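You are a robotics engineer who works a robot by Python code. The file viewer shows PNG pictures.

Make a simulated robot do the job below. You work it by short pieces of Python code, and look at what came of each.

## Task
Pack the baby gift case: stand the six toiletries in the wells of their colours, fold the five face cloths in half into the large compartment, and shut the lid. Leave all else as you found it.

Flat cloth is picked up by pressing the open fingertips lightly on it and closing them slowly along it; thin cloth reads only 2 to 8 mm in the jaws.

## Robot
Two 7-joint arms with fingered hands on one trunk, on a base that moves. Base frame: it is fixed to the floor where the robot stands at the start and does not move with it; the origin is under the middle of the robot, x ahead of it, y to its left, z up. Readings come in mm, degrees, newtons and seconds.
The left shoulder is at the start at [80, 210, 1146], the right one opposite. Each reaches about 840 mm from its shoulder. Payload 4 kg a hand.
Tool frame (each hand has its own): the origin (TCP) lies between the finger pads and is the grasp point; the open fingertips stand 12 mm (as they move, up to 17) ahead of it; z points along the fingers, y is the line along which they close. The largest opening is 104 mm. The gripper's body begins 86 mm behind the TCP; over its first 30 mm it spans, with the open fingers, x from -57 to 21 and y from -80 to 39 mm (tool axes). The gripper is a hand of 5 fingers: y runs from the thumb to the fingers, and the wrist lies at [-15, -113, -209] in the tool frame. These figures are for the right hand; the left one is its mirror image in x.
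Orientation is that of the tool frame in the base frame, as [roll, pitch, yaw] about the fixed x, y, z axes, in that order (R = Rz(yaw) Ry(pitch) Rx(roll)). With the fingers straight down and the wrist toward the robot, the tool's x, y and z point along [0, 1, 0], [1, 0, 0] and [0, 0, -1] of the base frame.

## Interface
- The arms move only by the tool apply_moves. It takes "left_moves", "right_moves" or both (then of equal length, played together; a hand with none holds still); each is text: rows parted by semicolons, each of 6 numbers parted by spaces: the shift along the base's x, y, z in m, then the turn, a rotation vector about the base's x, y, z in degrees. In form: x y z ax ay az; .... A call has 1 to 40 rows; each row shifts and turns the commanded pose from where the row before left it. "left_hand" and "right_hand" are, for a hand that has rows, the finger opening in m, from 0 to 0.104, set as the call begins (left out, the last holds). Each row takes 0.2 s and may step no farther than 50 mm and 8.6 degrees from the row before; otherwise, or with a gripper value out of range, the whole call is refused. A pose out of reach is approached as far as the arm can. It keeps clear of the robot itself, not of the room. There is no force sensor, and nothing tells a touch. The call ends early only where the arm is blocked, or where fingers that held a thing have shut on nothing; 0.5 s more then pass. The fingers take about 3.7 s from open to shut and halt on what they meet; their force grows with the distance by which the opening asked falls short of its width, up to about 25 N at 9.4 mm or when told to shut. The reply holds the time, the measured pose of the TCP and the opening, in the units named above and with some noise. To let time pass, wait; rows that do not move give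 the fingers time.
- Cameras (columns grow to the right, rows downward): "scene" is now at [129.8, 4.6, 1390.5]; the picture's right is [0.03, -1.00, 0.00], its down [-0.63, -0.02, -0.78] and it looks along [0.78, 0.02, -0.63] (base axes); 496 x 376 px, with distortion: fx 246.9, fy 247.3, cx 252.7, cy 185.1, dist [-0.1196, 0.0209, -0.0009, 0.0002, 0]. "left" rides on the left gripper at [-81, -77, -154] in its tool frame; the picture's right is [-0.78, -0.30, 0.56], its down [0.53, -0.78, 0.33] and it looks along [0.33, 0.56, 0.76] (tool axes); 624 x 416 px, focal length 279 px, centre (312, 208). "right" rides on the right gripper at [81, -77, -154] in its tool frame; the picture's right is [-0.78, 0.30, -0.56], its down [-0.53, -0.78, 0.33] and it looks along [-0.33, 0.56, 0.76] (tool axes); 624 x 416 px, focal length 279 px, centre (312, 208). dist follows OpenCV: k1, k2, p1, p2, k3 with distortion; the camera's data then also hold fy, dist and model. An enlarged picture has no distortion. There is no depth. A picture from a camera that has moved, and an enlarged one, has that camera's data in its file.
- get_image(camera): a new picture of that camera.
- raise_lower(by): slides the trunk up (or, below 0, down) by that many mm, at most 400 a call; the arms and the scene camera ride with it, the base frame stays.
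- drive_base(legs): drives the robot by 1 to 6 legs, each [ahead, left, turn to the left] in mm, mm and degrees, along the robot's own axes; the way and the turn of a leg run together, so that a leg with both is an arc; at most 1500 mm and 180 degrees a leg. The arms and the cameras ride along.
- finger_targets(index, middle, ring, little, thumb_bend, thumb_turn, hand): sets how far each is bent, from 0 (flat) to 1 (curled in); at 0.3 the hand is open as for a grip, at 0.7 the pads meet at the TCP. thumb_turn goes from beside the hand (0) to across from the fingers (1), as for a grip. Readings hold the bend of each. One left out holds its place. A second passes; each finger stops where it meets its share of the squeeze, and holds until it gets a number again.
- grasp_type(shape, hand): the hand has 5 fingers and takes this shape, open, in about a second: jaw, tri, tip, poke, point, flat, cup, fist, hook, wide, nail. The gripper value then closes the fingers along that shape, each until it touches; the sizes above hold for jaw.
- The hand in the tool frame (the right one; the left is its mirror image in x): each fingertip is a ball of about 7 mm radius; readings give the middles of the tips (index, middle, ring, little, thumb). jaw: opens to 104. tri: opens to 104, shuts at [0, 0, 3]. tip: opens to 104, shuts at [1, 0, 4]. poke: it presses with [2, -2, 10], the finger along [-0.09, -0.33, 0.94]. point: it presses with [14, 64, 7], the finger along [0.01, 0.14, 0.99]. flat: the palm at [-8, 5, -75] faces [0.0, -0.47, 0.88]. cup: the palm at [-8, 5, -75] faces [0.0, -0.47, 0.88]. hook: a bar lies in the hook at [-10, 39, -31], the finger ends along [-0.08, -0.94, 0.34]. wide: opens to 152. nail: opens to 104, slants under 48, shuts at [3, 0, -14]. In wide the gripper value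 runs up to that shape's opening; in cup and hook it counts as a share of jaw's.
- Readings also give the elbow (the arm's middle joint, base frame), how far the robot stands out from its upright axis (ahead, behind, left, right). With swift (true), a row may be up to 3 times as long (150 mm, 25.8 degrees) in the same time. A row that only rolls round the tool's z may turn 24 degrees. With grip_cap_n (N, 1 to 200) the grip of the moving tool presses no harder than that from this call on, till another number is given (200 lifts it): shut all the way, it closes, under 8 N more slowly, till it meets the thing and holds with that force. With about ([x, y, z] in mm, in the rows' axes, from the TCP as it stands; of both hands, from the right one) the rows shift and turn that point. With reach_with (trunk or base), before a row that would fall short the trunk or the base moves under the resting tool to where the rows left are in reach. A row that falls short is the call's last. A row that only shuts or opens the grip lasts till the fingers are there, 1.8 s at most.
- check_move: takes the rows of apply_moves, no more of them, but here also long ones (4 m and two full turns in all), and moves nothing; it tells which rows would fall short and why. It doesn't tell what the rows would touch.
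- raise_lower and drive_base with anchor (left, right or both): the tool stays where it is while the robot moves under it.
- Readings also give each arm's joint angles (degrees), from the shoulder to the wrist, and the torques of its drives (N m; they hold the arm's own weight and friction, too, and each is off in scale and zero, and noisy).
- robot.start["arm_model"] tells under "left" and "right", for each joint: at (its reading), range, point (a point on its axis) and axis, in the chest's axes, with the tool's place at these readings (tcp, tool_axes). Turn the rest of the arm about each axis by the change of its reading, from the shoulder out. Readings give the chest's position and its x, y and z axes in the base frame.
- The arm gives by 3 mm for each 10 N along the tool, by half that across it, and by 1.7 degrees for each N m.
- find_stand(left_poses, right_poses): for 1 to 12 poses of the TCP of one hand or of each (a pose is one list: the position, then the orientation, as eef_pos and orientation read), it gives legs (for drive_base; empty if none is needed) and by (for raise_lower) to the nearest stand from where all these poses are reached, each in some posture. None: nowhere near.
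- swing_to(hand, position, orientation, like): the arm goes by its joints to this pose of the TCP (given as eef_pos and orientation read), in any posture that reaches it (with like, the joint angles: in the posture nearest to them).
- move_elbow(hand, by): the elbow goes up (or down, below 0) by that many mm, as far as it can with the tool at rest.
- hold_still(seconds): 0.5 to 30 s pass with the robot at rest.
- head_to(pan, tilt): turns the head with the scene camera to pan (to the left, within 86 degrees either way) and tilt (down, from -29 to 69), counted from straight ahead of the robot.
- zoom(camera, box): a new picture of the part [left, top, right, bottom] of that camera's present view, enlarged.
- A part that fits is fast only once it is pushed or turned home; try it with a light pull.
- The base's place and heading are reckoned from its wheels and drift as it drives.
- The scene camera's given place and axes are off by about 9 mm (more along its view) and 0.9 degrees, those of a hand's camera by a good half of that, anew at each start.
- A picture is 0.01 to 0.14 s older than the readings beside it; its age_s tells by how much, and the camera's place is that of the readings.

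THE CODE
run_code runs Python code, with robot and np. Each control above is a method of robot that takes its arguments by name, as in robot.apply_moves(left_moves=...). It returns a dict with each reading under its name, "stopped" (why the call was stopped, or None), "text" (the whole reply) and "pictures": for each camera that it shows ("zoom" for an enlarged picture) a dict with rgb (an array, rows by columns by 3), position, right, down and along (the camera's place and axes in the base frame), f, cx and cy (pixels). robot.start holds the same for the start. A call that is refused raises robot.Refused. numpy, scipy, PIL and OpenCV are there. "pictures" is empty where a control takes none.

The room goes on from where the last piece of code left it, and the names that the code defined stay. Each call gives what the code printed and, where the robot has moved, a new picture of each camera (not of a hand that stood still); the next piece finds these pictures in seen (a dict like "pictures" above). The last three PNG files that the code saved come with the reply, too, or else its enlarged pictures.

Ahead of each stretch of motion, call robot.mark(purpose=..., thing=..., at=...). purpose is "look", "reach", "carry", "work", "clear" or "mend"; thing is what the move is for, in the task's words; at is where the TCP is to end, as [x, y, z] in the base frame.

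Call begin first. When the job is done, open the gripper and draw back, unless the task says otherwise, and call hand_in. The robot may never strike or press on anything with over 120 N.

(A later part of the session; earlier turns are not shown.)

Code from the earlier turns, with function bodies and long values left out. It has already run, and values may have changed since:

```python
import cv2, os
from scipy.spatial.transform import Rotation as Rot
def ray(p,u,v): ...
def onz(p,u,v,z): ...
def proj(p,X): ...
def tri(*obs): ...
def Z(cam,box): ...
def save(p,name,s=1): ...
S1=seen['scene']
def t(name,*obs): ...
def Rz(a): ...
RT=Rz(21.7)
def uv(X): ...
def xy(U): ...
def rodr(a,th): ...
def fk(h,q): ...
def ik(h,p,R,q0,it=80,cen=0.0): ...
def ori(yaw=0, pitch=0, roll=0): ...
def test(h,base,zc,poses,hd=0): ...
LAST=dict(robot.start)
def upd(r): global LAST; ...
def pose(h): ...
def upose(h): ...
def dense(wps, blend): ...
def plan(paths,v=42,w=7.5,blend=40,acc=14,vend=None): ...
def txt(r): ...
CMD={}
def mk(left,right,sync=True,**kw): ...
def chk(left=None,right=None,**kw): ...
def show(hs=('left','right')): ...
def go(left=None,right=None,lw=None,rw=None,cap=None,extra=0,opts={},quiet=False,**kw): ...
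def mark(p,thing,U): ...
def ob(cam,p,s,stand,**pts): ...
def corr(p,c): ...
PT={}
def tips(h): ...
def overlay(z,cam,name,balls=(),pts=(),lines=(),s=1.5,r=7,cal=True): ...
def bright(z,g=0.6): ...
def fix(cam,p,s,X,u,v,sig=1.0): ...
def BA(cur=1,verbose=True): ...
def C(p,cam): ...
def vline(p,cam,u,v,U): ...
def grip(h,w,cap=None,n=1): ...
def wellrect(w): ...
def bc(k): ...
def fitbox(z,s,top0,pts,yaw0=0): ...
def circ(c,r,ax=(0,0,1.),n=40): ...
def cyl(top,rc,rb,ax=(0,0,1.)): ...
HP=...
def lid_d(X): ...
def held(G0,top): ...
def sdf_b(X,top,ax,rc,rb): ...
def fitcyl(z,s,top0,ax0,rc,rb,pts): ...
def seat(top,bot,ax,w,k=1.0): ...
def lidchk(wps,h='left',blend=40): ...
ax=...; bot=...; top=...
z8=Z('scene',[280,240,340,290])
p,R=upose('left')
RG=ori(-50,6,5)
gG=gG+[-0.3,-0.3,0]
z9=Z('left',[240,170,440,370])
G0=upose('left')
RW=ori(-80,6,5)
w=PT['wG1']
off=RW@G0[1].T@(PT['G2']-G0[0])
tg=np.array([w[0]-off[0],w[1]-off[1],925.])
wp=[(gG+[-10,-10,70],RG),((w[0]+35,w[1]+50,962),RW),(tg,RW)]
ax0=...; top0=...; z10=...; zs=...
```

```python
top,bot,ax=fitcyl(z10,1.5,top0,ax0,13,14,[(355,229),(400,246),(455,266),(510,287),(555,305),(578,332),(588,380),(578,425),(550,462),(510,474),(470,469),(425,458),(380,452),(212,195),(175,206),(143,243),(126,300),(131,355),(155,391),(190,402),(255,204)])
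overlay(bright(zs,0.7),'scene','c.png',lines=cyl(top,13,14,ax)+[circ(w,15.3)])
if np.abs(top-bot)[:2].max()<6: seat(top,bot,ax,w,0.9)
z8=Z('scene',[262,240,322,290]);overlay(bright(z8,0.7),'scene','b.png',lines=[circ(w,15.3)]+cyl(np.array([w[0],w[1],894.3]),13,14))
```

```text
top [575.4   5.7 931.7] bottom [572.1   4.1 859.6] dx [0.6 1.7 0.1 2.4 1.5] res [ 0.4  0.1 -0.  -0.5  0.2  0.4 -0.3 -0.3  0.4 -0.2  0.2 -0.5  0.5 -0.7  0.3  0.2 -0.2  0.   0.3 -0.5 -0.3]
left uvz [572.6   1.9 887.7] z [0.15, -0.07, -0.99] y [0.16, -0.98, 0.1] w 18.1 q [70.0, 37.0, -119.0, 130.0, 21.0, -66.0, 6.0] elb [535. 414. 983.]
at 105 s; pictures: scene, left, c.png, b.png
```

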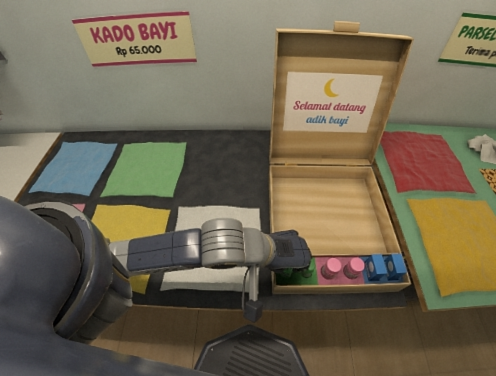

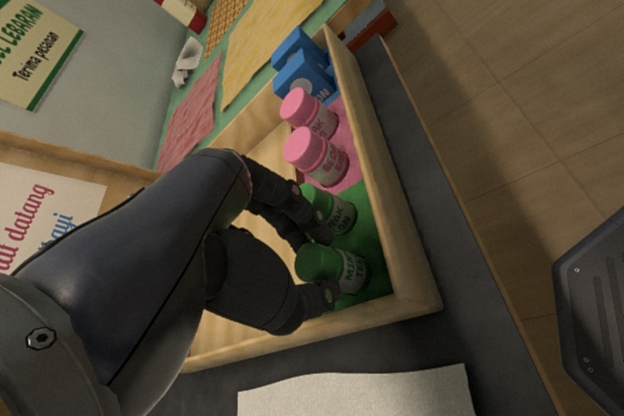

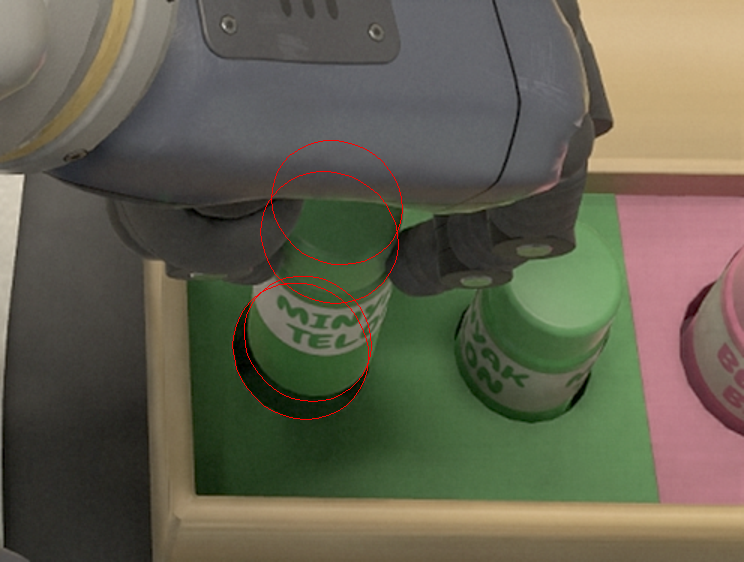

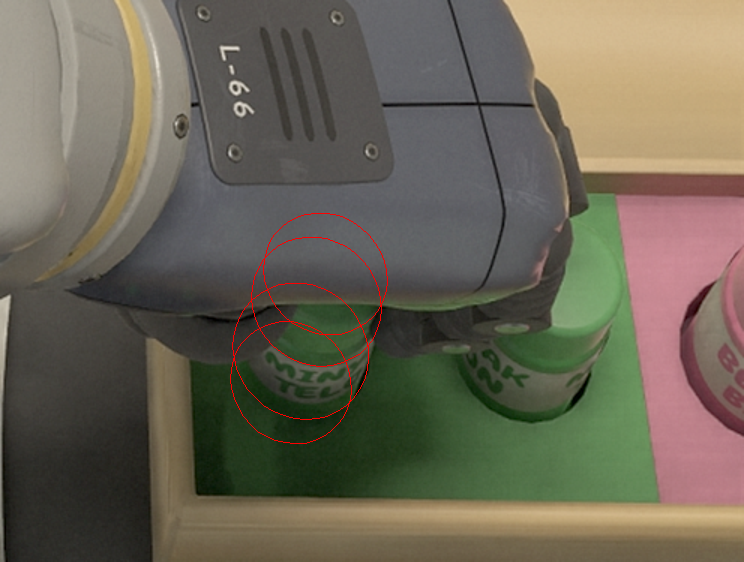

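```python
p,R=upose('left')
mark('clear','green oil bottle in its well',p+[0,0,55])
grip('left',32)
def pair(c,yaw=0,pitch=1,roll=10,s=172,toe=0):
    c=np.array(c,float);e=Rz(yaw)@[0,s/2,0]
    return (c+e,ori(yaw-toe,pitch,-roll)),(c-e,ori(yaw+toe,pitch,roll))
for bu,zc_ in[(200,1216),(200,1290),(230,1216)]:
    print(bu,zc_)
    test('left',(bu,0),zc_,[(n,*pair(c,pitch=pt)[0]) for n,c,pt in[('near',(660,0,813),1),('near up',(680,0,990),15),('far',(947,0,813),1),('lay0',(860,0,920),0),('lay1',(740,0,835),25),('lay2',(660,0,835),10)]])
for n,(u,v) in dict(a=(62,197),b=(2,173),c=(18,200)).items():print(n,uv(onz(C(S1,'scene'),u,v,802)))
```

```text
grip 31.2 None [[-9.1, 22.9, 3.9], [8.6, 23.3, 4.3], [24.8, -6.0, -56.7], [36.7, -7.1, -63.0], [-0.1, -25.0, 3.1]] 106.7
200 1216
   near err 0 [ 61.  14. -87. 103.   3. -66.  34.] elb [296. 283. 926.] wr [ 543.  137. 1014.]
   near up err 0 [ 42.  40. -75. 121.   9. -85.  55.] elb [405. 351. 985.] wr [ 516.  131. 1158.]
   far err 0 [ -3.  66. -47.  11.  45. -35.  14.] elb [ 546.  209. 1083.] wr [ 830.  137. 1015.]
   lay0 err 0 [ 19.  59. -58.  65.  35. -65.  38.] elb [ 509.  307. 1053.] wr [ 747.  137. 1123.]
   lay1 err 0 [ 49.   4. -70.  95. -19. -37.  37.] elb [273. 232. 917.] wr [549. 125. 972.]
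   lay2 err 0 [  68.   28. -108.  108.   -4.  -61.   57.] elb [315. 353. 956.] wr [ 512.  133. 1016.]
200 1290
   near err 0 [  68.   19. -102.   91.    2.  -52.   44.] elb [ 297.  310. 1008.] wr [ 543.  137. 1014.]
   near up err 0 [ 54.  18. -82. 116.  -5. -70.  40.] elb [ 314.  292. 1004.] wr [ 516.  131. 1158.]
   far err 169 [-11.  67. -41.   4.  59. -22.  -4.] elb [ 547.  162. 1167.] wr [ 824.   75. 1089.]
   lay0 err 0 [ 17.  52. -58.  59.  30. -56.  36.] elb [ 491.  293. 1097.] wr [ 747.  137. 1123.]
   lay1 err 0 [ 82.  -9. -90.  82. -17. -20.  21.] elb [252. 167. 994.] wr [549. 125. 972.]
   lay2 err 0 [  69.   30. -117.   97.  -11.  -49.   69.] elb [ 317.  362. 1035.] wr [ 512.  133. 1016.]
230 1216
   near err 0 [  67.   31. -109.  108.    6.  -65.   55.] elb [351. 363. 962.] wr [ 543.  137. 1014.]
   near up err 0 [ 46.  38. -80. 127.   6. -88.  56.] elb [421. 353. 979.] wr [ 516.  131. 1158.]
   far err 0 [  6.  58. -52.  32.  37. -42.  26.] elb [ 553.  249. 1049.] wr [ 830.  137. 1014.]
   lay0 err 0 [ 23.  56. -61.  74.  33. -68.  41.] elb [ 523.  321. 1042.] wr [ 747.  137. 1123.]
   lay1 err 0 [  69.   24. -110.  100.  -26.  -47.   69.] elb [337. 337. 947.] wr [549. 125. 972.]
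   lay2 err 0 [  68.   37. -118.  113.   -6.  -63.   71.] elb [361. 392. 985.] wr [ 512.  133. 1016.]
a [449.8 849.3 802. ]
b [ 461.6 1263.1  802. ]
c [ 376.7 1014.4  802. ]
at 107 s; pictures: scene, left
```

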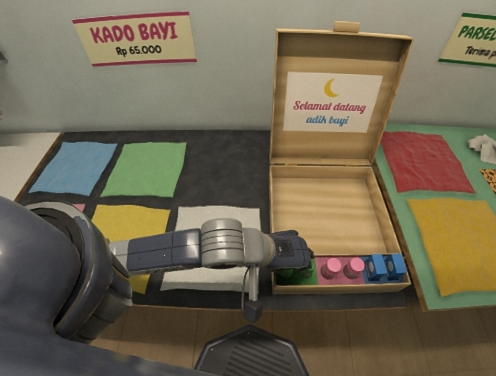

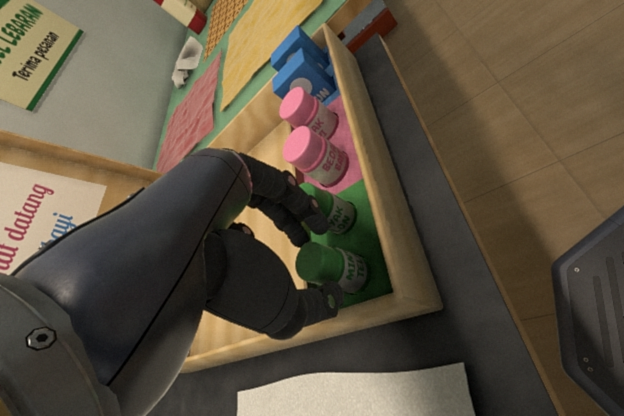

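```python
def base():
    x,y,h=LAST['robot x, y, heading'];return uv([x,y,0]),h-21.7
def rob2uv(P,R):
    b,h=base();return b+Rz(h)@np.array(P,float),Rz(h)@R
def drive_to(u,v,hd=0,thing='face cloth',purpose='reach',**kw):
    b,h=base();d=Rz(-h)@(np.array([u,v,0])-b);th=np.radians(hd-h)
    if abs(th)>1e-3:  # an arc: way along the robot's own axes
        M=np.array([[np.sin(th),-(1-np.cos(th))],[1-np.cos(th),np.sin(th)]])/th;d[:2]=np.linalg.solve(M,d[:2])
    pl=upose('left')[0];mark(purpose,thing,np.array([u,v,0])+Rz(hd-h)@(pl-b))
    r=upd(robot.drive_base(legs=[[float(d[0]),float(d[1]),float(hd-h)]],**kw));print('base',base(),r['stopped']);return r
p,R=upose('left')
rdy=rob2uv((430,170,965),ori(-10,8,-10));print(rdy[0])
wp=[(p+[0,0,60],R),rdy];chk(left=wp)
go(left=wp,lw=56 if False else None,blend=25)
drive_to(225,191,0,'white face cloth')
r=upd(robot.head_to(pan=0,tilt=52))
```

```text
[731.2  99.  965. ]
11 rows: every row is in reach
left fingertips at the last pose, as now bent (base frame): [[664.0, 350.0, 965.0], [667.0, 367.0, 962.0], [635.0, 399.0, 1015.0], [635.0, 412.0, 1018.0], [620.0, 365.0, 958.0]]
left uvz [731.7  99.5 964. ] z [0.02, -0.22, -0.98] y [0.86, -0.49, 0.13] w 31.2 q [77.0, 32.0, -80.0, 128.0, 34.0, -81.0, 22.0] elb [497. 403. 961.]
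base (array([227.8, 190.7,   0. ]), -0.6999999999999993) None
at 113 s; pictures: scene, right, left
```

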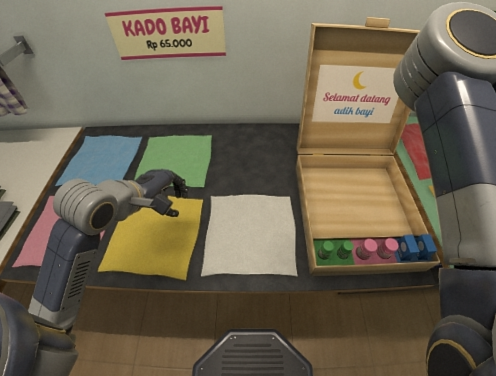

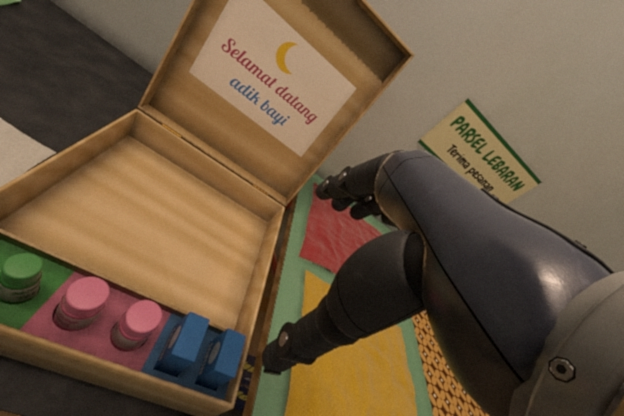

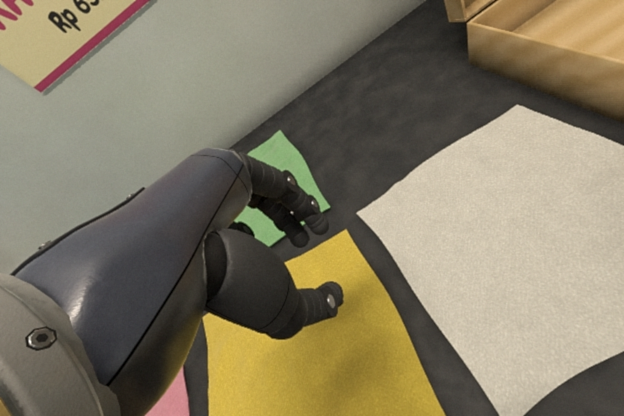

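```python
S5=dict(seen)
def segment(z,seed,tol=14,lw=0.35):
    lab=cv2.cvtColor(cv2.GaussianBlur(z['rgb'],(0,0),1.2),cv2.COLOR_RGB2LAB).astype(float)
    u,v=np.round(seed).astype(int);c=np.median(lab[v-6:v+7,u-6:u+7].reshape(-1,3),0)
    m=(np.linalg.norm((lab-c)*[lw,1,1],axis=2)<tol).astype(np.uint8)
    m=cv2.morphologyEx(m,cv2.MORPH_OPEN,np.ones((2,2),np.uint8));n,L=cv2.connectedComponents(m,connectivity=4)
    m=(L==L[v,u]).astype(np.uint8);cs,_=cv2.findContours(m,cv2.RETR_EXTERNAL,cv2.CHAIN_APPROX_NONE)
    return max(cs,key=len)[:,0].astype(float)+0.5
def zoomat(cam,U,half,ref=None):
    p=C(ref or robot.get_image(camera=cam)['pictures'][cam],cam)
    q=proj(p,[xy(np.array(U)+[a*half,b*half,0]) for a in(-1,1) for b in(-1,1)]);H,W=p['rgb'].shape[:2]
    return Z(cam,[max(0,q[:,0].min()),max(0,q[:,1].min()),min(W,q[:,0].max()),min(H,q[:,1].max())])
def cloth(z,cam,U,tol=22,zc=804.5,name='a.png'):
    p=C(z,cam);ct=segment(z,proj(p,xy(U))[0],tol)
    B=np.array([uv(onz(p,u,v,zc)) for u,v in ct])
    K={k:B[np.argmax(B[:,0]*a+B[:,1]*b)] for k,(a,b) in dict(FL=(1,1),FR=(1,-1),NR=(-1,-1),NL=(-1,1)).items()}
    c=np.mean(list(K.values()),0);dv=(K['FL']+K['NL']-K['FR']-K['NR']);yaw=np.degrees(np.arctan2(-dv[0],dv[1]))
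    L=(B-c)@Rz(yaw)
    def mid(v,ax=1):
        s=L[np.abs(L[:,ax]-v)<8];o=1-ax;a=np.median(s[s[:,o]>60][:,o]);b=np.median(s[s[:,o]<-60][:,o]);return (a+b)/2,a-b
    print({k:x[:2].round(0).tolist() for k,x in K.items()},'centre',c,'yaw %.1f'%yaw)
    try: print('mid u at v=+100,+50,0,-50,-100:',[np.round(mid(v),0).tolist() for v in(100,50,0,-50,-100)],'mid v',np.round(mid(0,0)))
    except Exception as e:print(e)
    overlay(z,cam,name,lines=[np.array([xy(b) for b in B])],pts=[xy(x) for x in K.values()])
    return dict(K=K,c=c,yaw=yaw,B=B,mid=mid)
zw=zoomat('scene',(660,191,804),160,S5['scene']);W=cloth(zw,'scene',(660,191,804))
for n,(u,v) in dict(wFR=(518,104),wFL=(356,213)).items():print(n,uv(onz(C(S5['left'],'left'),u,v,804.5)),PT[n])
z12=Z('right',[0,200,270,416]);z13=Z('right',[240,150,400,400])
IT=[cyl(np.array([PT[k][0],PT[k][1],894.3]),r,r+1)[0] for k,r in(('wG1',13),('wG2',13),('wP1',17),('wP2',17))]
overlay(z12,'right','b.png',lines=IT);overlay(bright(z13),'right','c.png',balls=tips('right')[[0,1,4]])
```

```text
{'FL': [785.0, 313.0], 'FR': [781.0, 66.0], 'NR': [532.0, 70.0], 'NL': [533.0, 319.0]} centre [657.9 192.  804.5] yaw -0.7
mid u at v=+100,+50,0,-50,-100: [[2.0, 246.0], [6.0, 246.0], [6.0, 252.0], [5.0, 247.0], [1.0, 247.0]] mid v [ -4. 253.]
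wFR [782.7  65.5 804.5] [784.   66.3 803.2]
wFL [788.  315.4 804.5] [786.5 315.5 805.3]
at 113 s; pictures: a.png, b.png, c.png
```

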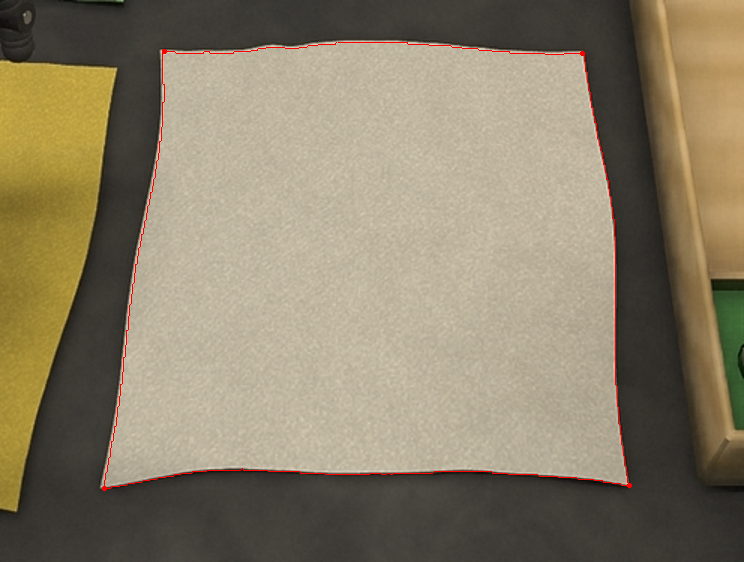

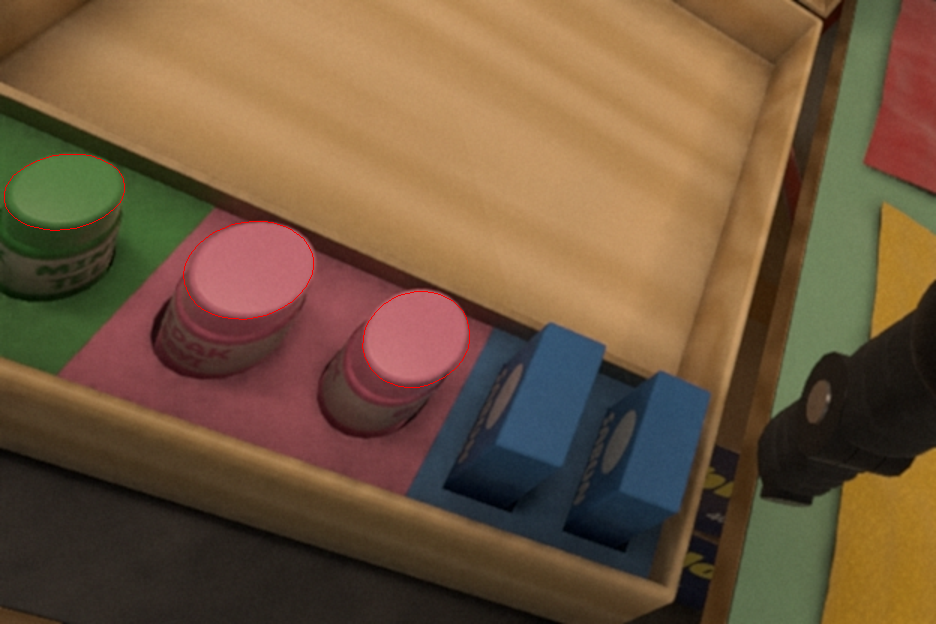

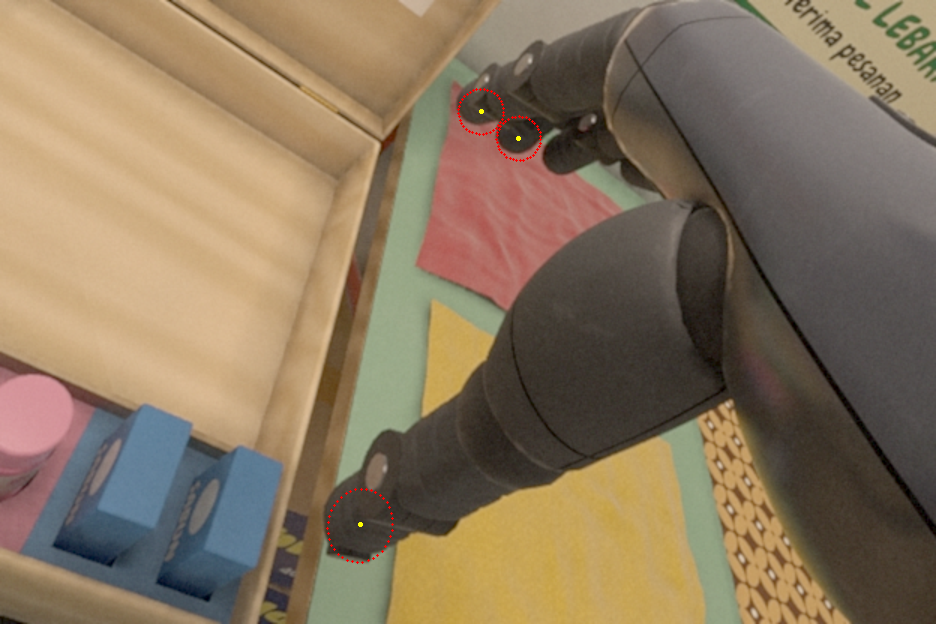

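```python
cW=np.array([661.0,191.5,813.0])
Lp,Rp=pair(cW,yaw=-0.7,pitch=1,roll=11,s=164)
mark('reach','white face cloth',Rp[0])
upd(robot.grasp_type(shape='tri',hand='right'))
tR=ori(0,8,11);tp_=np.array([660,90,1000.])
r=upd(robot.swing_to(hand='right',position=xy(tp_).tolist(),orientation=Rot.from_matrix(RT@tR).as_euler('xyz',degrees=True).tolist(),like=[48,38,80,127,-6,-85,-56]))
print(r['stopped']);show()
chk(left=[(Lp[0]+[0,0,40],Lp[1]),Lp],right=[(Rp[0]+[0,0,40],Rp[1]),Rp])
```

```text
Traceback (most recent call last):
  File "code48", line 7, in <module>
    r=upd(robot.swing_to(hand='right',position=xy(tp_).tolist(),orientation=Rot.from_matrix(RT@tR).as_euler('xyz',degrees=True).tolist(),like=[48,38,80,127,-6,-85,-56]))
          ~~~~~~~~~~~~~~^^^^^^^^^^^^^^^^^^^^^^^^^^^^^^^^^^^^^^^^^^^^^^^^^^^^^^^^^^^^^^^^^^^^^^^^^^^^^^^^^^^^^^^^^^^^^^^^^^^^^^^^^^^^^^^^^^^^^^^^^^^^^^^^^^^^^^^^^^^^^^^^
Refused: it found no way there; nothing moved
at 114 s; pictures: scene
```

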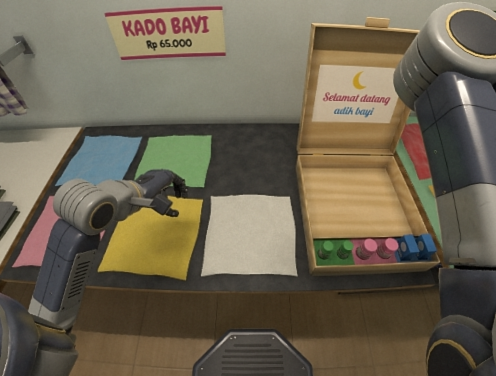

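```python
def chestRT():
    return np.array(LAST['chest position']),np.array(LAST['chest axes']).T
def fkuv(h,q):
    c,Rc=chestRT();p,R,P,W=fk(h,q);return uv(c+Rc@p),RT.T@Rc@R,np.array([uv(c+Rc@x) for x in P])
def ikuv(h,p,R,q0,**kw):
    c,Rc=chestRT();return ik(h,Rc.T@(xy(p)-c),Rc.T@RT@R,q0,**kw)
q0=np.array(LAST['right_joint angles']);show()
q1,e,_=ikuv('right',tp_,tR,[48,38,80,127,-6,-85,-56],cen=10);print(q1,e)
for s in np.linspace(0,1,6):
    p,R,P=fkuv('right',q0+s*(q1-q0));print(p,R[:,2].round(2),P[3])
chk(right=[(tp_,tR)])
# self-motion at the present pose
p0,R0_=upose('right');q=q0.copy()
for k in range(14):
    pp,RR,P,Wj=fk('right',q);J=np.vstack([np.cross(Wj,pp-P).T,200*Wj.T]);n=np.linalg.svd(J)[2][-1]
    if n[1]>0:n=-n
    q,e,_=ikuv('right',p0,R0_,q+n*15);print(q.round(0),round(e,1),fkuv('right',q)[2][3])
```

```text
left uvz [654.9 359.  964.1] z [0.1, -0.19, -0.98] y [0.98, -0.15, 0.13] w 31.2 q [77.0, 32.0, -80.0, 128.0, 34.0, -81.0, 22.0] elb [327. 557. 961.]
right uvz [ 550.  -214.5 1099.9] z [0.34, -0.0, -0.94] y [0.94, -0.01, 0.34] w 102.0 q [5.0, 113.0, 89.0, 129.0, -65.0, -115.0, -127.0] elb [ 581.  -28. 1332.]
[-81.   82.   95.1 128.2 -39.3 -68.9 -51.2] 5.334462921615051e-05
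[ 547.  -216.5 1100.7] [ 0.3 -0.  -0.9] [ 580.1  -29.7 1332.6]
[ 589.5 -167.3 1067.7] [ 0.2  0.1 -1. ] [ 580.6   55.  1302.7]
[ 622.3 -110.9 1040.5] [ 0.1  0.1 -1. ] [ 552.   137.5 1271.9]
[ 645.5  -48.8 1019.6] [ 0.1  0.1 -1. ] [ 496.6  207.2 1240.4]
[ 658.6   18.3 1005.8] [ 0.1  0.1 -1. ] [ 420.6  255.1 1208.5]
[ 660.   90. 1000.] [ 0.1  0.2 -1. ] [ 333.   275.1 1176.8]
11 rows: every row is in reach
right fingertips at the last pose, as now bent (base frame): [[631.0, 357.0, 1007.0], [638.0, 342.0, 1003.0], [579.0, 292.0, 1043.0], [583.0, 279.0, 1047.0], [525.0, 309.0, 990.0]]
[   4.  114.   89.  129.  -66. -113. -127.] 0.3 [ 576.6  -24.  1340.8]
[   4.  114.   89.  129.  -66. -113. -127.] 0.2 [ 576.6  -24.  1340.8]
[   4.  114.   89.  129.  -66. -113. -127.] 0.2 [ 576.6  -24.  1340.8]
[   4.  114.   89.  129.  -66. -113. -127.] 0.2 [ 576.6  -24.  1340.8]
[   4.  114.   89.  129.  -66. -113. -127.] 0.2 [ 576.6  -24.  1340.8]
[   4.  114.   89.  129.  -66. -113. -127.] 0.2 [ 576.6  -24.  1340.8]
[   4.  114.   89.  129.  -66. -113. -127.] 0.2 [ 576.6  -24.  1340.8]
[   4.  114.   89.  129.  -66. -113. -127.] 0.2 [ 576.6  -24.  1340.8]
[   4.  114.   89.  129.  -66. -113. -127.] 0.2 [ 576.6  -24.  1340.8]
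[   4.  114.   89.  129.  -66. -113. -127.] 0.2 [ 576.6  -24.  1340.8]
[   4.  114.   89.  129.  -66. -113. -127.] 0.2 [ 576.6  -24.  1340.8]
[   4.  114.   89.  129.  -66. -113. -127.] 0.2 [ 576.6  -24.  1340.8]
[   4.  114.   89.  129.  -66. -113. -127.] 0.2 [ 576.6  -24.  1340.8]
[   4.  114.   89.  129.  -66. -113. -127.] 0.2 [ 576.6  -24.  1340.8]
at 114 s; pictures: scene
```

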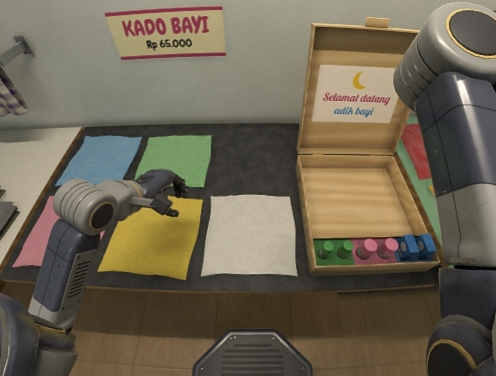

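```python
for tp_,tR in[(np.array([660,90,1000.]),ori(0,8,11)),(np.array([655,80,940.]),ori(0,8,11))]:
    q1,e,_=ikuv('right',tp_,tR,[48,38,-80,127,6,-85,56],cen=10);print(q1,e)
    for s in np.linspace(0,1,9):
        p,R,P=fkuv('right',q0+s*(q1-q0));H=p+(HP*[-1,1,1])@R.T
        print(p,R[:,2].round(2),'elb',P[3],'lid',lid_d(H).min().round(),'zmin',H[:,2].min().round())
```

```text
[ 44.7  44.2 -74.  128.2  20.7 -94.2  56. ] 3.0226329228693276e-06
[ 547.  -216.5 1100.7] [ 0.3 -0.  -0.9] elb [ 580.1  -29.7 1332.6] lid 364.0 zmin 1083.0
[ 503.  -308.3 1161.3] [ 0.3 -0.3 -0.9] elb [ 593.7  -57.8 1283.3] lid 420.0 zmin 1143.0
[ 479.7 -349.8 1252.3] [ 0.2 -0.6 -0.8] elb [ 595.6  -88.1 1232.9] lid 472.0 zmin 1227.0
[ 501.2 -338.2 1340.6] [ 0.3 -0.7 -0.6] elb [ 585.8 -117.8 1183.6] lid 475.0 zmin 1308.0
[ 568.9 -283.6 1386.4] [ 0.4 -0.8 -0.5] elb [ 565.8 -144.  1137.3] lid 427.0 zmin 1348.0
[ 656.8 -201.7 1361.8] [ 0.6 -0.7 -0.5] elb [ 537.8 -164.6 1095.2] lid 335.0 zmin 1320.0
[ 722.3 -106.7 1266.3] [ 0.7 -0.5 -0.6] elb [ 504.8 -177.9 1057.9] lid 235.0 zmin 1234.0
[ 727.8   -7.4 1130.1] [ 0.5 -0.1 -0.8] elb [ 469.3 -183.3 1025.4] lid 196.0 zmin 1106.0
[ 660.   90. 1000.] [ 0.1  0.2 -1. ] elb [ 433.9 -180.3  997.3] lid 232.0 zmin 991.0
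[ 60.9  21.9 -85.  126.3   6.7 -83.4  38.6] 0.00032118549738158057
[ 547.  -216.5 1100.7] [ 0.3 -0.  -0.9] elb [ 580.1  -29.7 1332.6] lid 364.0 zmin 1083.0
[ 481.2 -319.7 1149.9] [ 0.2 -0.3 -0.9] elb [ 595.1  -68.9 1268.6] lid 437.0 zmin 1134.0
[ 442.4 -368.9 1234.6] [ 0.  -0.6 -0.8] elb [ 590.1 -109.4 1203. ] lid 497.0 zmin 1214.0
[ 462.7 -370.  1313.9] [-0.  -0.8 -0.6] elb [ 566.2 -144.8 1140. ] lid 489.0 zmin 1287.0
[ 540.8 -337.7 1341.9] [ 0.1 -0.9 -0.5] elb [ 527.4 -170.  1082.6] lid 424.0 zmin 1296.0
[ 640.3 -280.6 1291.6] [ 0.2 -0.9 -0.4] elb [ 479.5 -181.5 1033.1] lid 316.0 zmin 1245.0
[ 710.8 -195.  1173.8] [ 0.4 -0.7 -0.6] elb [ 428.4 -177.9  992.4] lid 220.0 zmin 1149.0
[ 716.8  -73.  1036.3] [ 0.4 -0.3 -0.9] elb [ 379.8 -159.5  960.6] lid 184.0 zmin 1017.0
[655.  80. 940.] [ 0.1  0.2 -1. ] elb [ 338.3 -127.6  937.4] lid 224.0 zmin 931.0
at 114 s; pictures: none, as the robot has not moved
```

```python
tp_,tR=np.array([655,80,960.]),ori(0,8,11)
q1,e,_=ikuv('right',tp_,tR,[48,38,-80,127,6,-85,56],cen=10);print(q1)
try:
    r=upd(robot.swing_to(hand='right',position=xy(tp_).tolist(),orientation=Rot.from_matrix(RT@tR).as_euler('xyz',degrees=True).tolist(),like=q1.round(1).tolist()))
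    print(r['stopped']);show()
    chk(left=[(Lp[0]+[0,0,40],Lp[1]),Lp],right=[(Rp[0]+[0,0,40],Rp[1]),Rp])
except robot.Refused as e: print('refused',e)
```

```text
[ 53.9  26.3 -78.3 127.8   9.7 -88.   41.4]
None
left uvz [654.8 359.4 964. ] z [0.1, -0.19, -0.98] y [0.98, -0.15, 0.13] w 31.2 q [77.0, 32.0, -80.0, 128.0, 34.0, -81.0, 22.0] elb [326. 558. 962.]
right uvz [655.   80.  960.1] z [0.14, 0.19, -0.97] y [0.99, -0.03, 0.13] w 102.0 q [54.0, 23.0, -77.0, 128.0, 8.0, -88.0, 39.0] elb [ 355. -124.  940.]
7 rows: every row is in reach
left fingertips at the last pose, as now bent (base frame): [[539.0, 497.0, 811.0], [533.0, 514.0, 808.0], [494.0, 528.0, 862.0], [489.0, 539.0, 867.0], [492.0, 489.0, 810.0]]
right fingertips at the last pose, as now bent (base frame): [[623.0, 375.0, 813.0], [631.0, 359.0, 808.0], [577.0, 310.0, 862.0], [581.0, 299.0, 867.0], [517.0, 325.0, 810.0]]
at 120 s; pictures: scene, right
```

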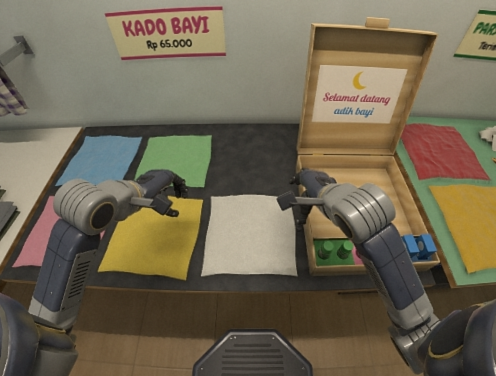

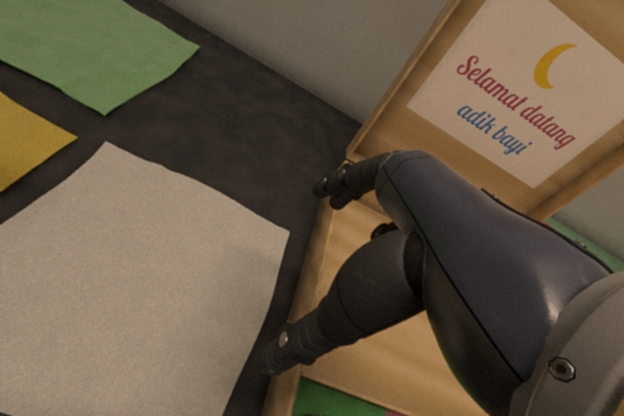

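```python
for s,rol,toe in[(170,0,0),(170,4,0),(170,7,0),(170,4,8),(170,0,15),(180,4,0),(160,7,0)]:
    Lp,Rp=pair(cW,yaw=-0.7,pitch=1,roll=rol,s=s,toe=toe)
    paths,rows=mk([(Lp[0]+[0,0,40],Lp[1]),Lp],[(Rp[0]+[0,0,40],Rp[1]),Rp])
    r=robot.check_move(**{h+'_moves':txt(x) for h,x in rows.items()})
    print(s,rol,toe,'cam gap',(Lp[0]+Lp[1]@[-81,-77,-154]-Rp[0]-Rp[1]@[81,-77,-154])[1].round(),r['text'].split('\n')[0][:200])
z14=Z('scene',[265,160,385,250]);overlay(bright(z14,0.8),'scene','a.png',s=2,pts=[xy(upose('right')[0]+upose('right')[1]@[81,-77,-154])])
z15=Z('scene',[100,155,200,230]);overlay(bright(z15,0.8),'scene','b.png',s=2,pts=[xy(upose('left')[0]+upose('left')[1]@[-81,-77,-154])],balls=tips('left'))
```

```text
170 0 0 cam gap 8.0 every row is in reach
170 4 0 cam gap 30.0 every row is in reach
170 7 0 cam gap 46.0 every row is in reach
170 4 8 cam gap 53.0 every row is in reach
170 0 15 cam gap 55.0 every row is in reach
180 4 0 cam gap 40.0 every row is in reach
160 7 0 cam gap 36.0 every row is in reach
at 120 s; pictures: scene, a.png, b.png
```

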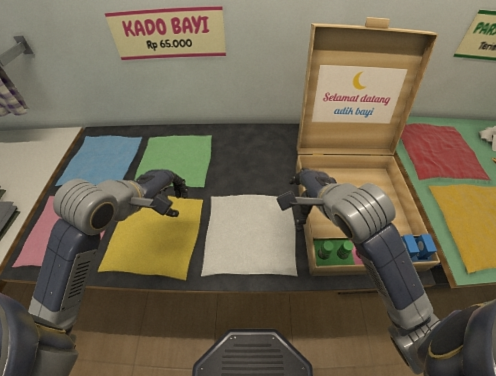

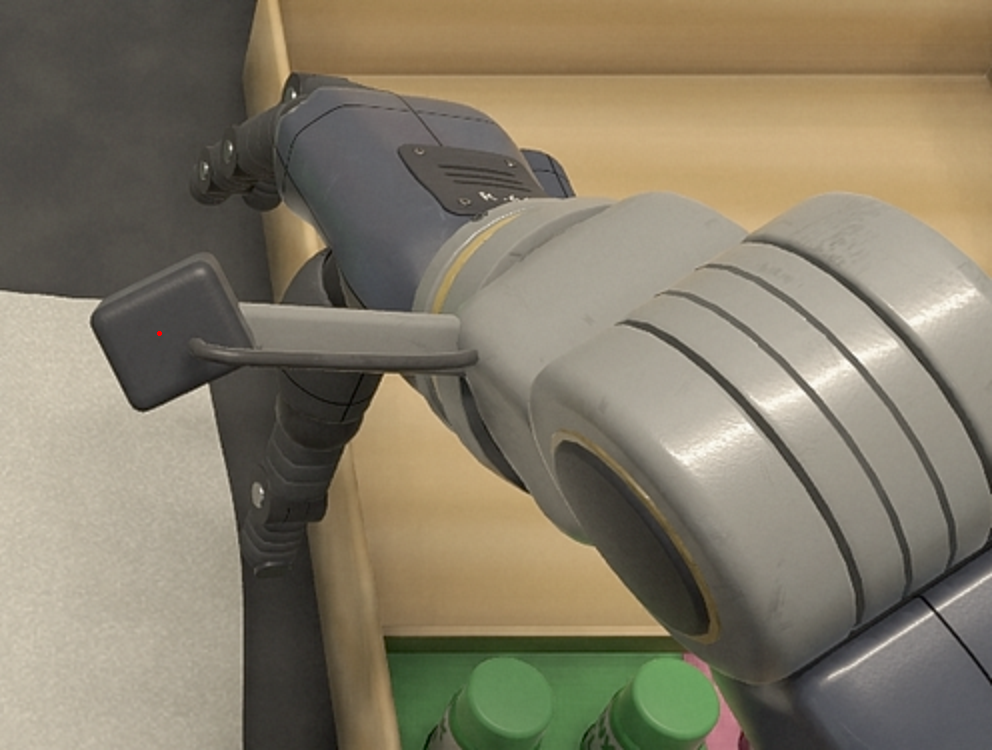

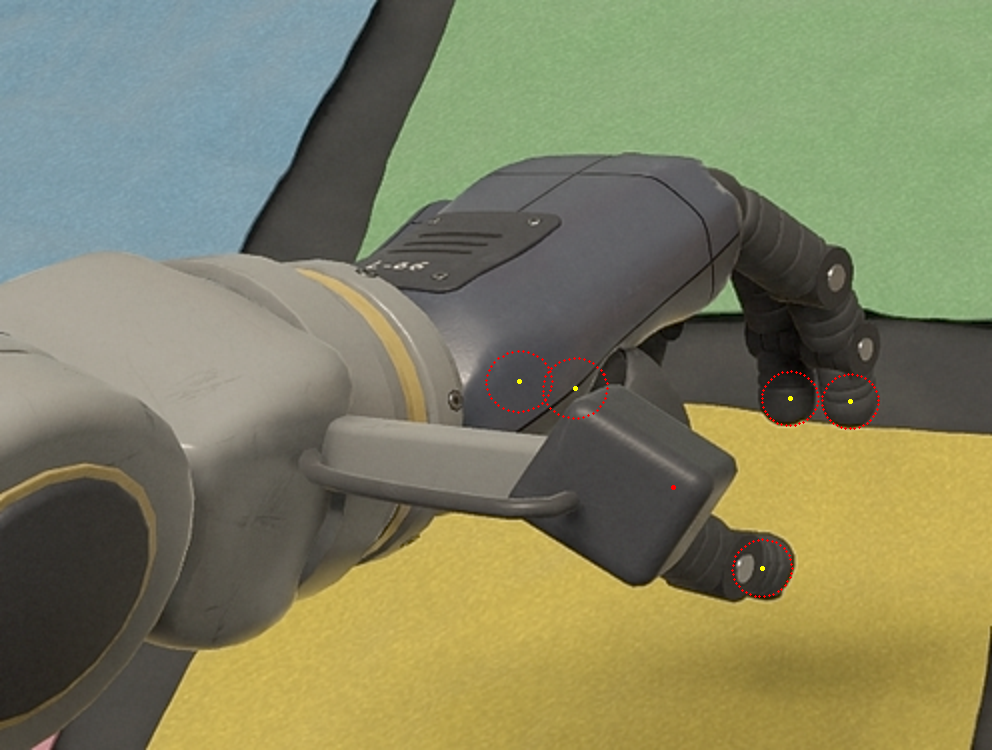

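```python
PK=dict(pitch=0.5,roll=6,s=172,toe=5)
Lp,Rp=pair(cW+[0,0,1.0],yaw=-0.7,**PK)
up=lambda P,d:(P[0]+np.array(d,float),P[1])
mark('reach','white face cloth',Lp[0])
go(left=[up(Lp,[0,8,70]),up(Lp,[0,0,6])],right=[up(Rp,[0,0,70]),up(Rp,[0,0,6])],lw=56,rw=56,v=30,vend=6,extra=1)
def stat():
    for h in('left','right'):
        print(h,'cmd-z %.1f'%CMD[h][0][2],'z %.1f'%pose(h)[0][2],'w',LAST[h+'_width'],'tips z',tips(h)[[0,1,4],2].round(1),'tq',LAST[h+'_joint torques'])
stat()
go(left=[up(Lp,[0,0,-1.5])],right=[up(Rp,[0,0,-1.5])],v=3,acc=3,sync=False,quiet=True);stat()
za=Z('left',[240,170,440,370]);zb=Z('right',[184,170,384,370]);save(bright(za),'a.png');save(bright(zb),'b.png')
```

```text
left uvz [661.4 277.4 820.1] z [-0.0, -0.1, -0.99] y [1.0, -0.1, 0.01] w 54.5 q [70.0, 21.0, -102.0, 109.0, 5.0, -69.0, 36.0] elb [329. 511. 938.]
right uvz [660.3 105.1 820.1] z [0.0, 0.11, -0.99] y [1.0, 0.08, 0.01] w 55.3 q [69.0, 15.0, -99.0, 108.0, 2.0, -70.0, 32.0] elb [ 313. -103.  928.]
left cmd-z 820.0 z 820.1 w 54.5 tips z [817.  815.5 816.5] tq [1.18, 2.2, 3.23, 3.97, -0.38, 1.0, 0.06]
right cmd-z 820.0 z 820.1 w 55.3 tips z [818.  815.2 816.5] tq [0.62, 2.74, 1.7, 6.48, -0.27, 0.51, 0.07]
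left cmd-z 812.5 z 813.1 w 54.5 tips z [810.  808.5 809.5] tq [0.96, 2.37, 3.46, 3.88, -0.34, 0.8, 0.14]
right cmd-z 812.5 z 813.3 w 55.3 tips z [811.2 808.4 809.7] tq [0.25, 2.37, 1.7, 6.48, -0.34, 0.46, 0.04]
at 123 s; pictures: scene, right, left, a.png, b.png
```

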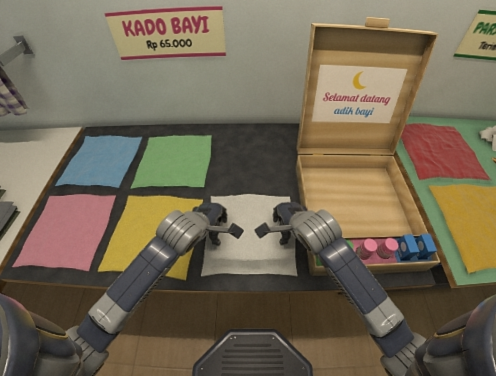

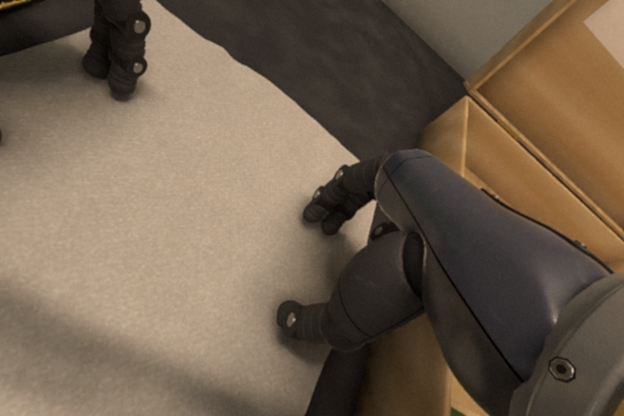

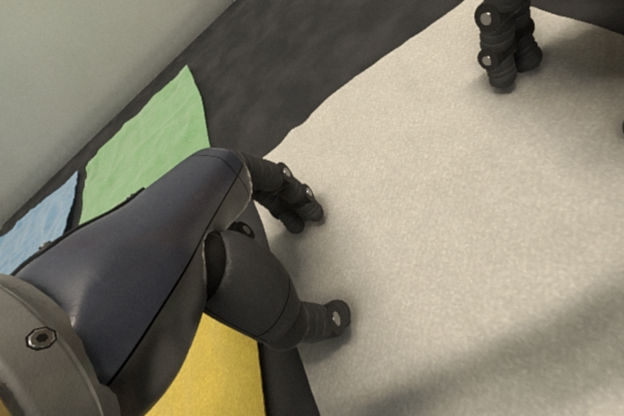

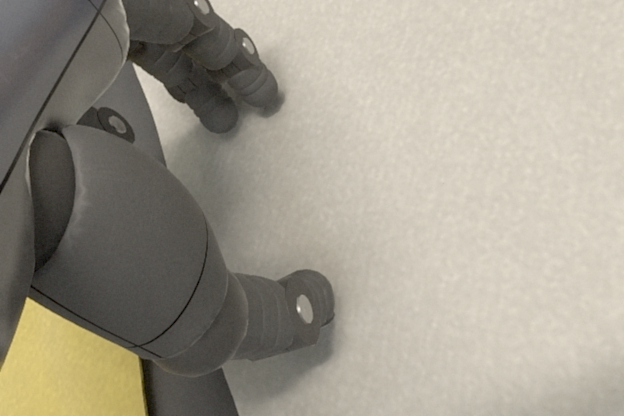

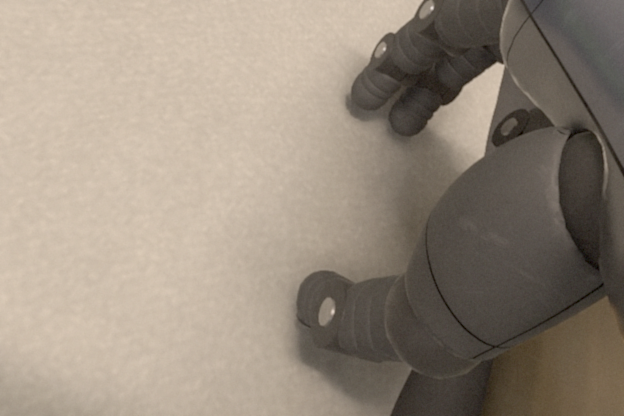

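```python
S6=dict(seen)
go(left=[up(Lp,[0,0,-3.7])],right=[up(Rp,[0,0,-3.7])],v=3,acc=3,sync=False,quiet=True,extra=1);stat()
print(LAST['left_fingertips'],LAST['right_fingertips'])
za=Z('left',[460,20,580,110]);zb=Z('right',[50,20,170,110]);overlay(bright(za),'left','a.png',balls=tips('right')[[0,1]]);overlay(bright(zb),'right','b.png',balls=tips('left')[[0,1]])
```

```text
left cmd-z 810.3 z 812.5 w 55.5 tips z [809.5 808.5 808.8] tq [-0.41, 1.34, 2.82, 2.77, -0.11, 0.44, -0.06]
right cmd-z 810.3 z 812.6 w 55.3 tips z [810.7 807.9 808.8] tq [-0.26, 1.63, 1.23, 5.49, 0.1, -0.03, 0.02]
[[-9.8, 34.3, 4.4], [8.4, 35.0, 3.5], [25.0, -7.0, -55.1], [35.6, -8.8, -60.9], [0.3, -36.9, 3.3]] [[8.4, 35.1, 3.3], [-9.8, 35.0, 4.2], [-25.3, -6.9, -55.2], [-37.1, -7.4, -62.2], [0.7, -36.1, 3.4]]
at 124 s; pictures: scene, a.png, b.png
```

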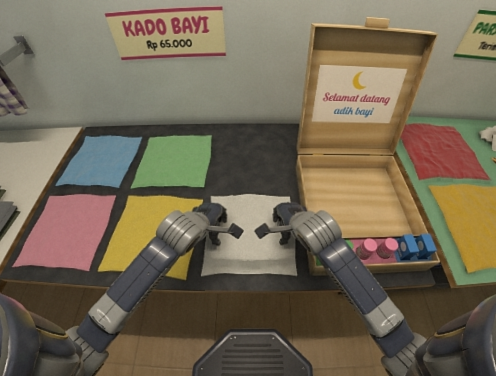

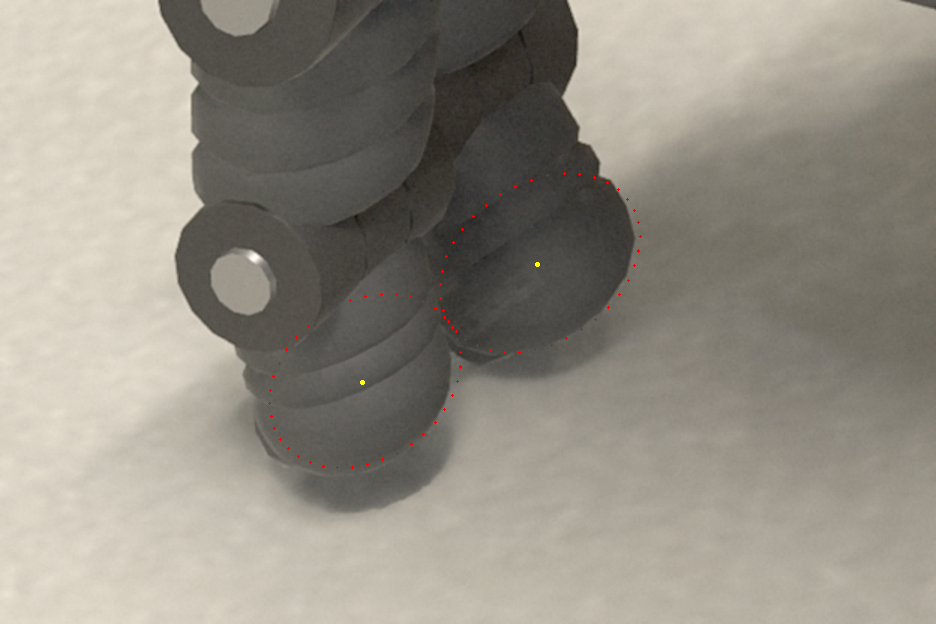

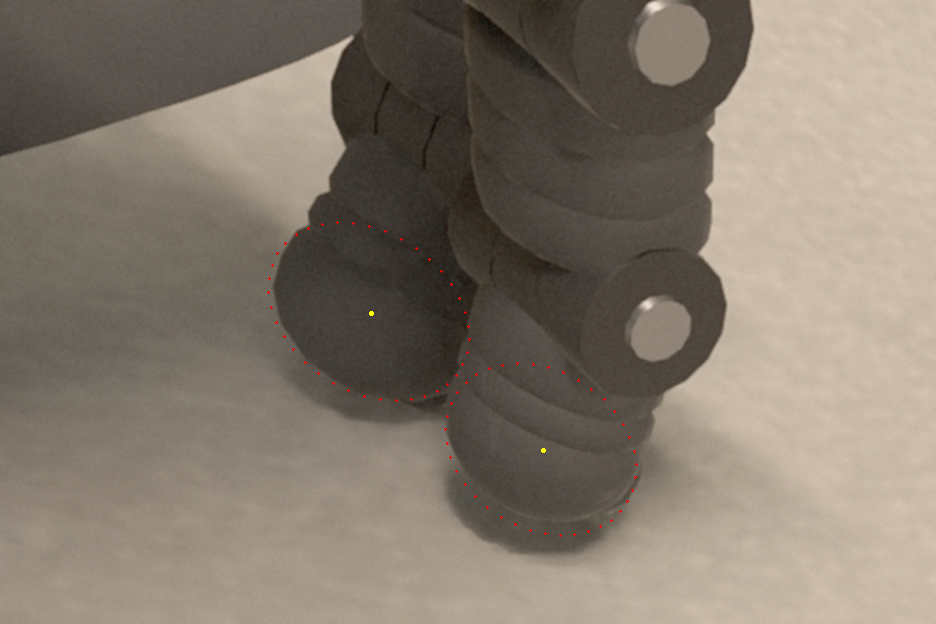

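```python
mark('work','white face cloth (pinch its middle line)',Lp[0])
go(left=[up(Lp,[0,0,-3.2])],right=[up(Rp,[0,0,-3.2])],sync=False,quiet=True,lw=0,rw=0,cap=10,extra=13);stat()
print(LAST['left_fingertips'],LAST['right_fingertips'])
za=Z('scene',[190,185,310,285]);save(za,'a.png',1.5)
```

```text
STOPPED stopped in row 1 (right hand): the held thing left the tool; the commanded pose is now the measured one
left cmd-z 810.8 z 813.4 w 0.0 tips z [811.6 809.2 810.6] tq [0.62, 2.19, 3.73, 4.09, -0.29, 0.61, 0.03]
right cmd-z 810.8 z 813.4 w 3.0 tips z [809.5 809.1 809. ] tq [-0.38, 1.94, 1.47, 5.56, 0.14, -0.41, -0.02]
[[-9.4, -0.2, 2.8], [8.3, 12.4, 3.6], [24.8, -7.7, -57.9], [36.5, -8.6, -63.2], [1.0, -5.2, 2.6]] [[9.5, -0.4, 4.9], [-8.2, 22.9, 3.9], [-25.3, -6.9, -55.2], [-36.0, -7.2, -63.0], [0.2, -9.0, 4.3]]
at 127 s; pictures: scene, right, left, a.png
```

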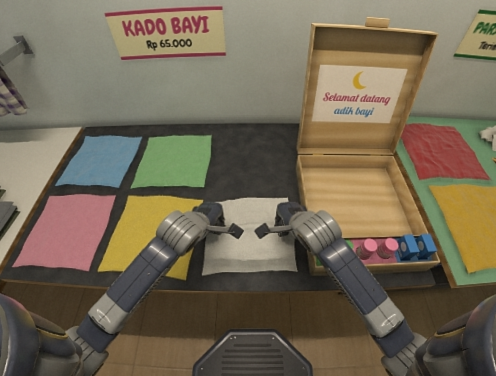

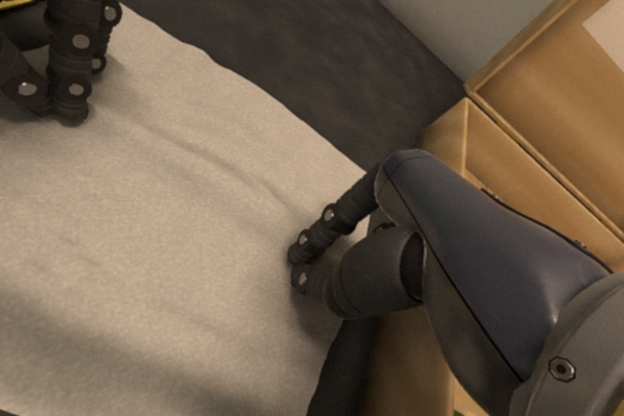

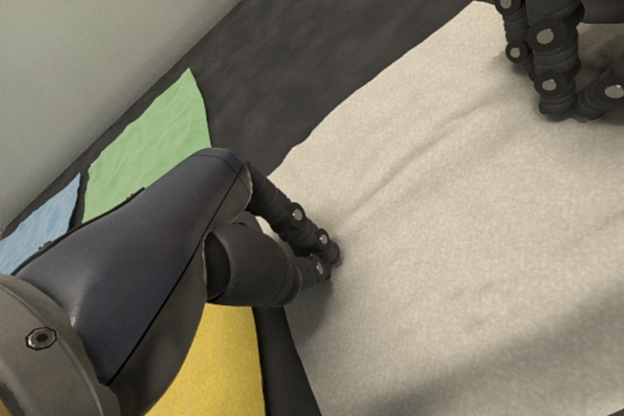

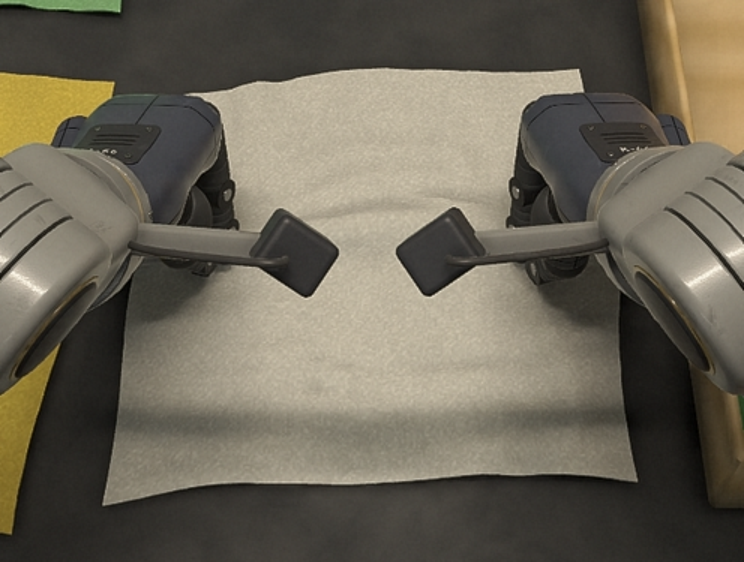

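```python
za=Z('left',[490,30,624,140]);zb=Z('right',[0,30,150,140]);zc_=Z('left',[270,200,390,310])
save(bright(za),'a.png',1.5);save(bright(zb),'b.png',1.5);save(bright(zc_),'c.png',1.5)
zw=zoomat('scene',(660,191,804),160,seen['scene'])
p=C(zw,'scene')
za2=Z('scene',[190,185,310,285])
for n,(u,v) in dict(FR=(580,69),NR=(638,482),NL=(103,505),Fmid=(370,68),Nmid=(370,484),FLish=(190,93)).items():print(n,uv(onz(C(za2,'scene'),u/1.5,v/1.5,803)))
r=upd(robot.get_image(camera='left'));print(r['text'])
```

```text
FR [779.5  72.4 803. ]
NR [543.8  68.5 803. ]
NL [536.4 318.4 803. ]
Fmid [781.9 193.3 803. ]
Nmid [544.5 194.2 803. ]
FLish [766.  295.8 803. ]
taken
at 127 s; pictures: a.png, b.png, c.png
```

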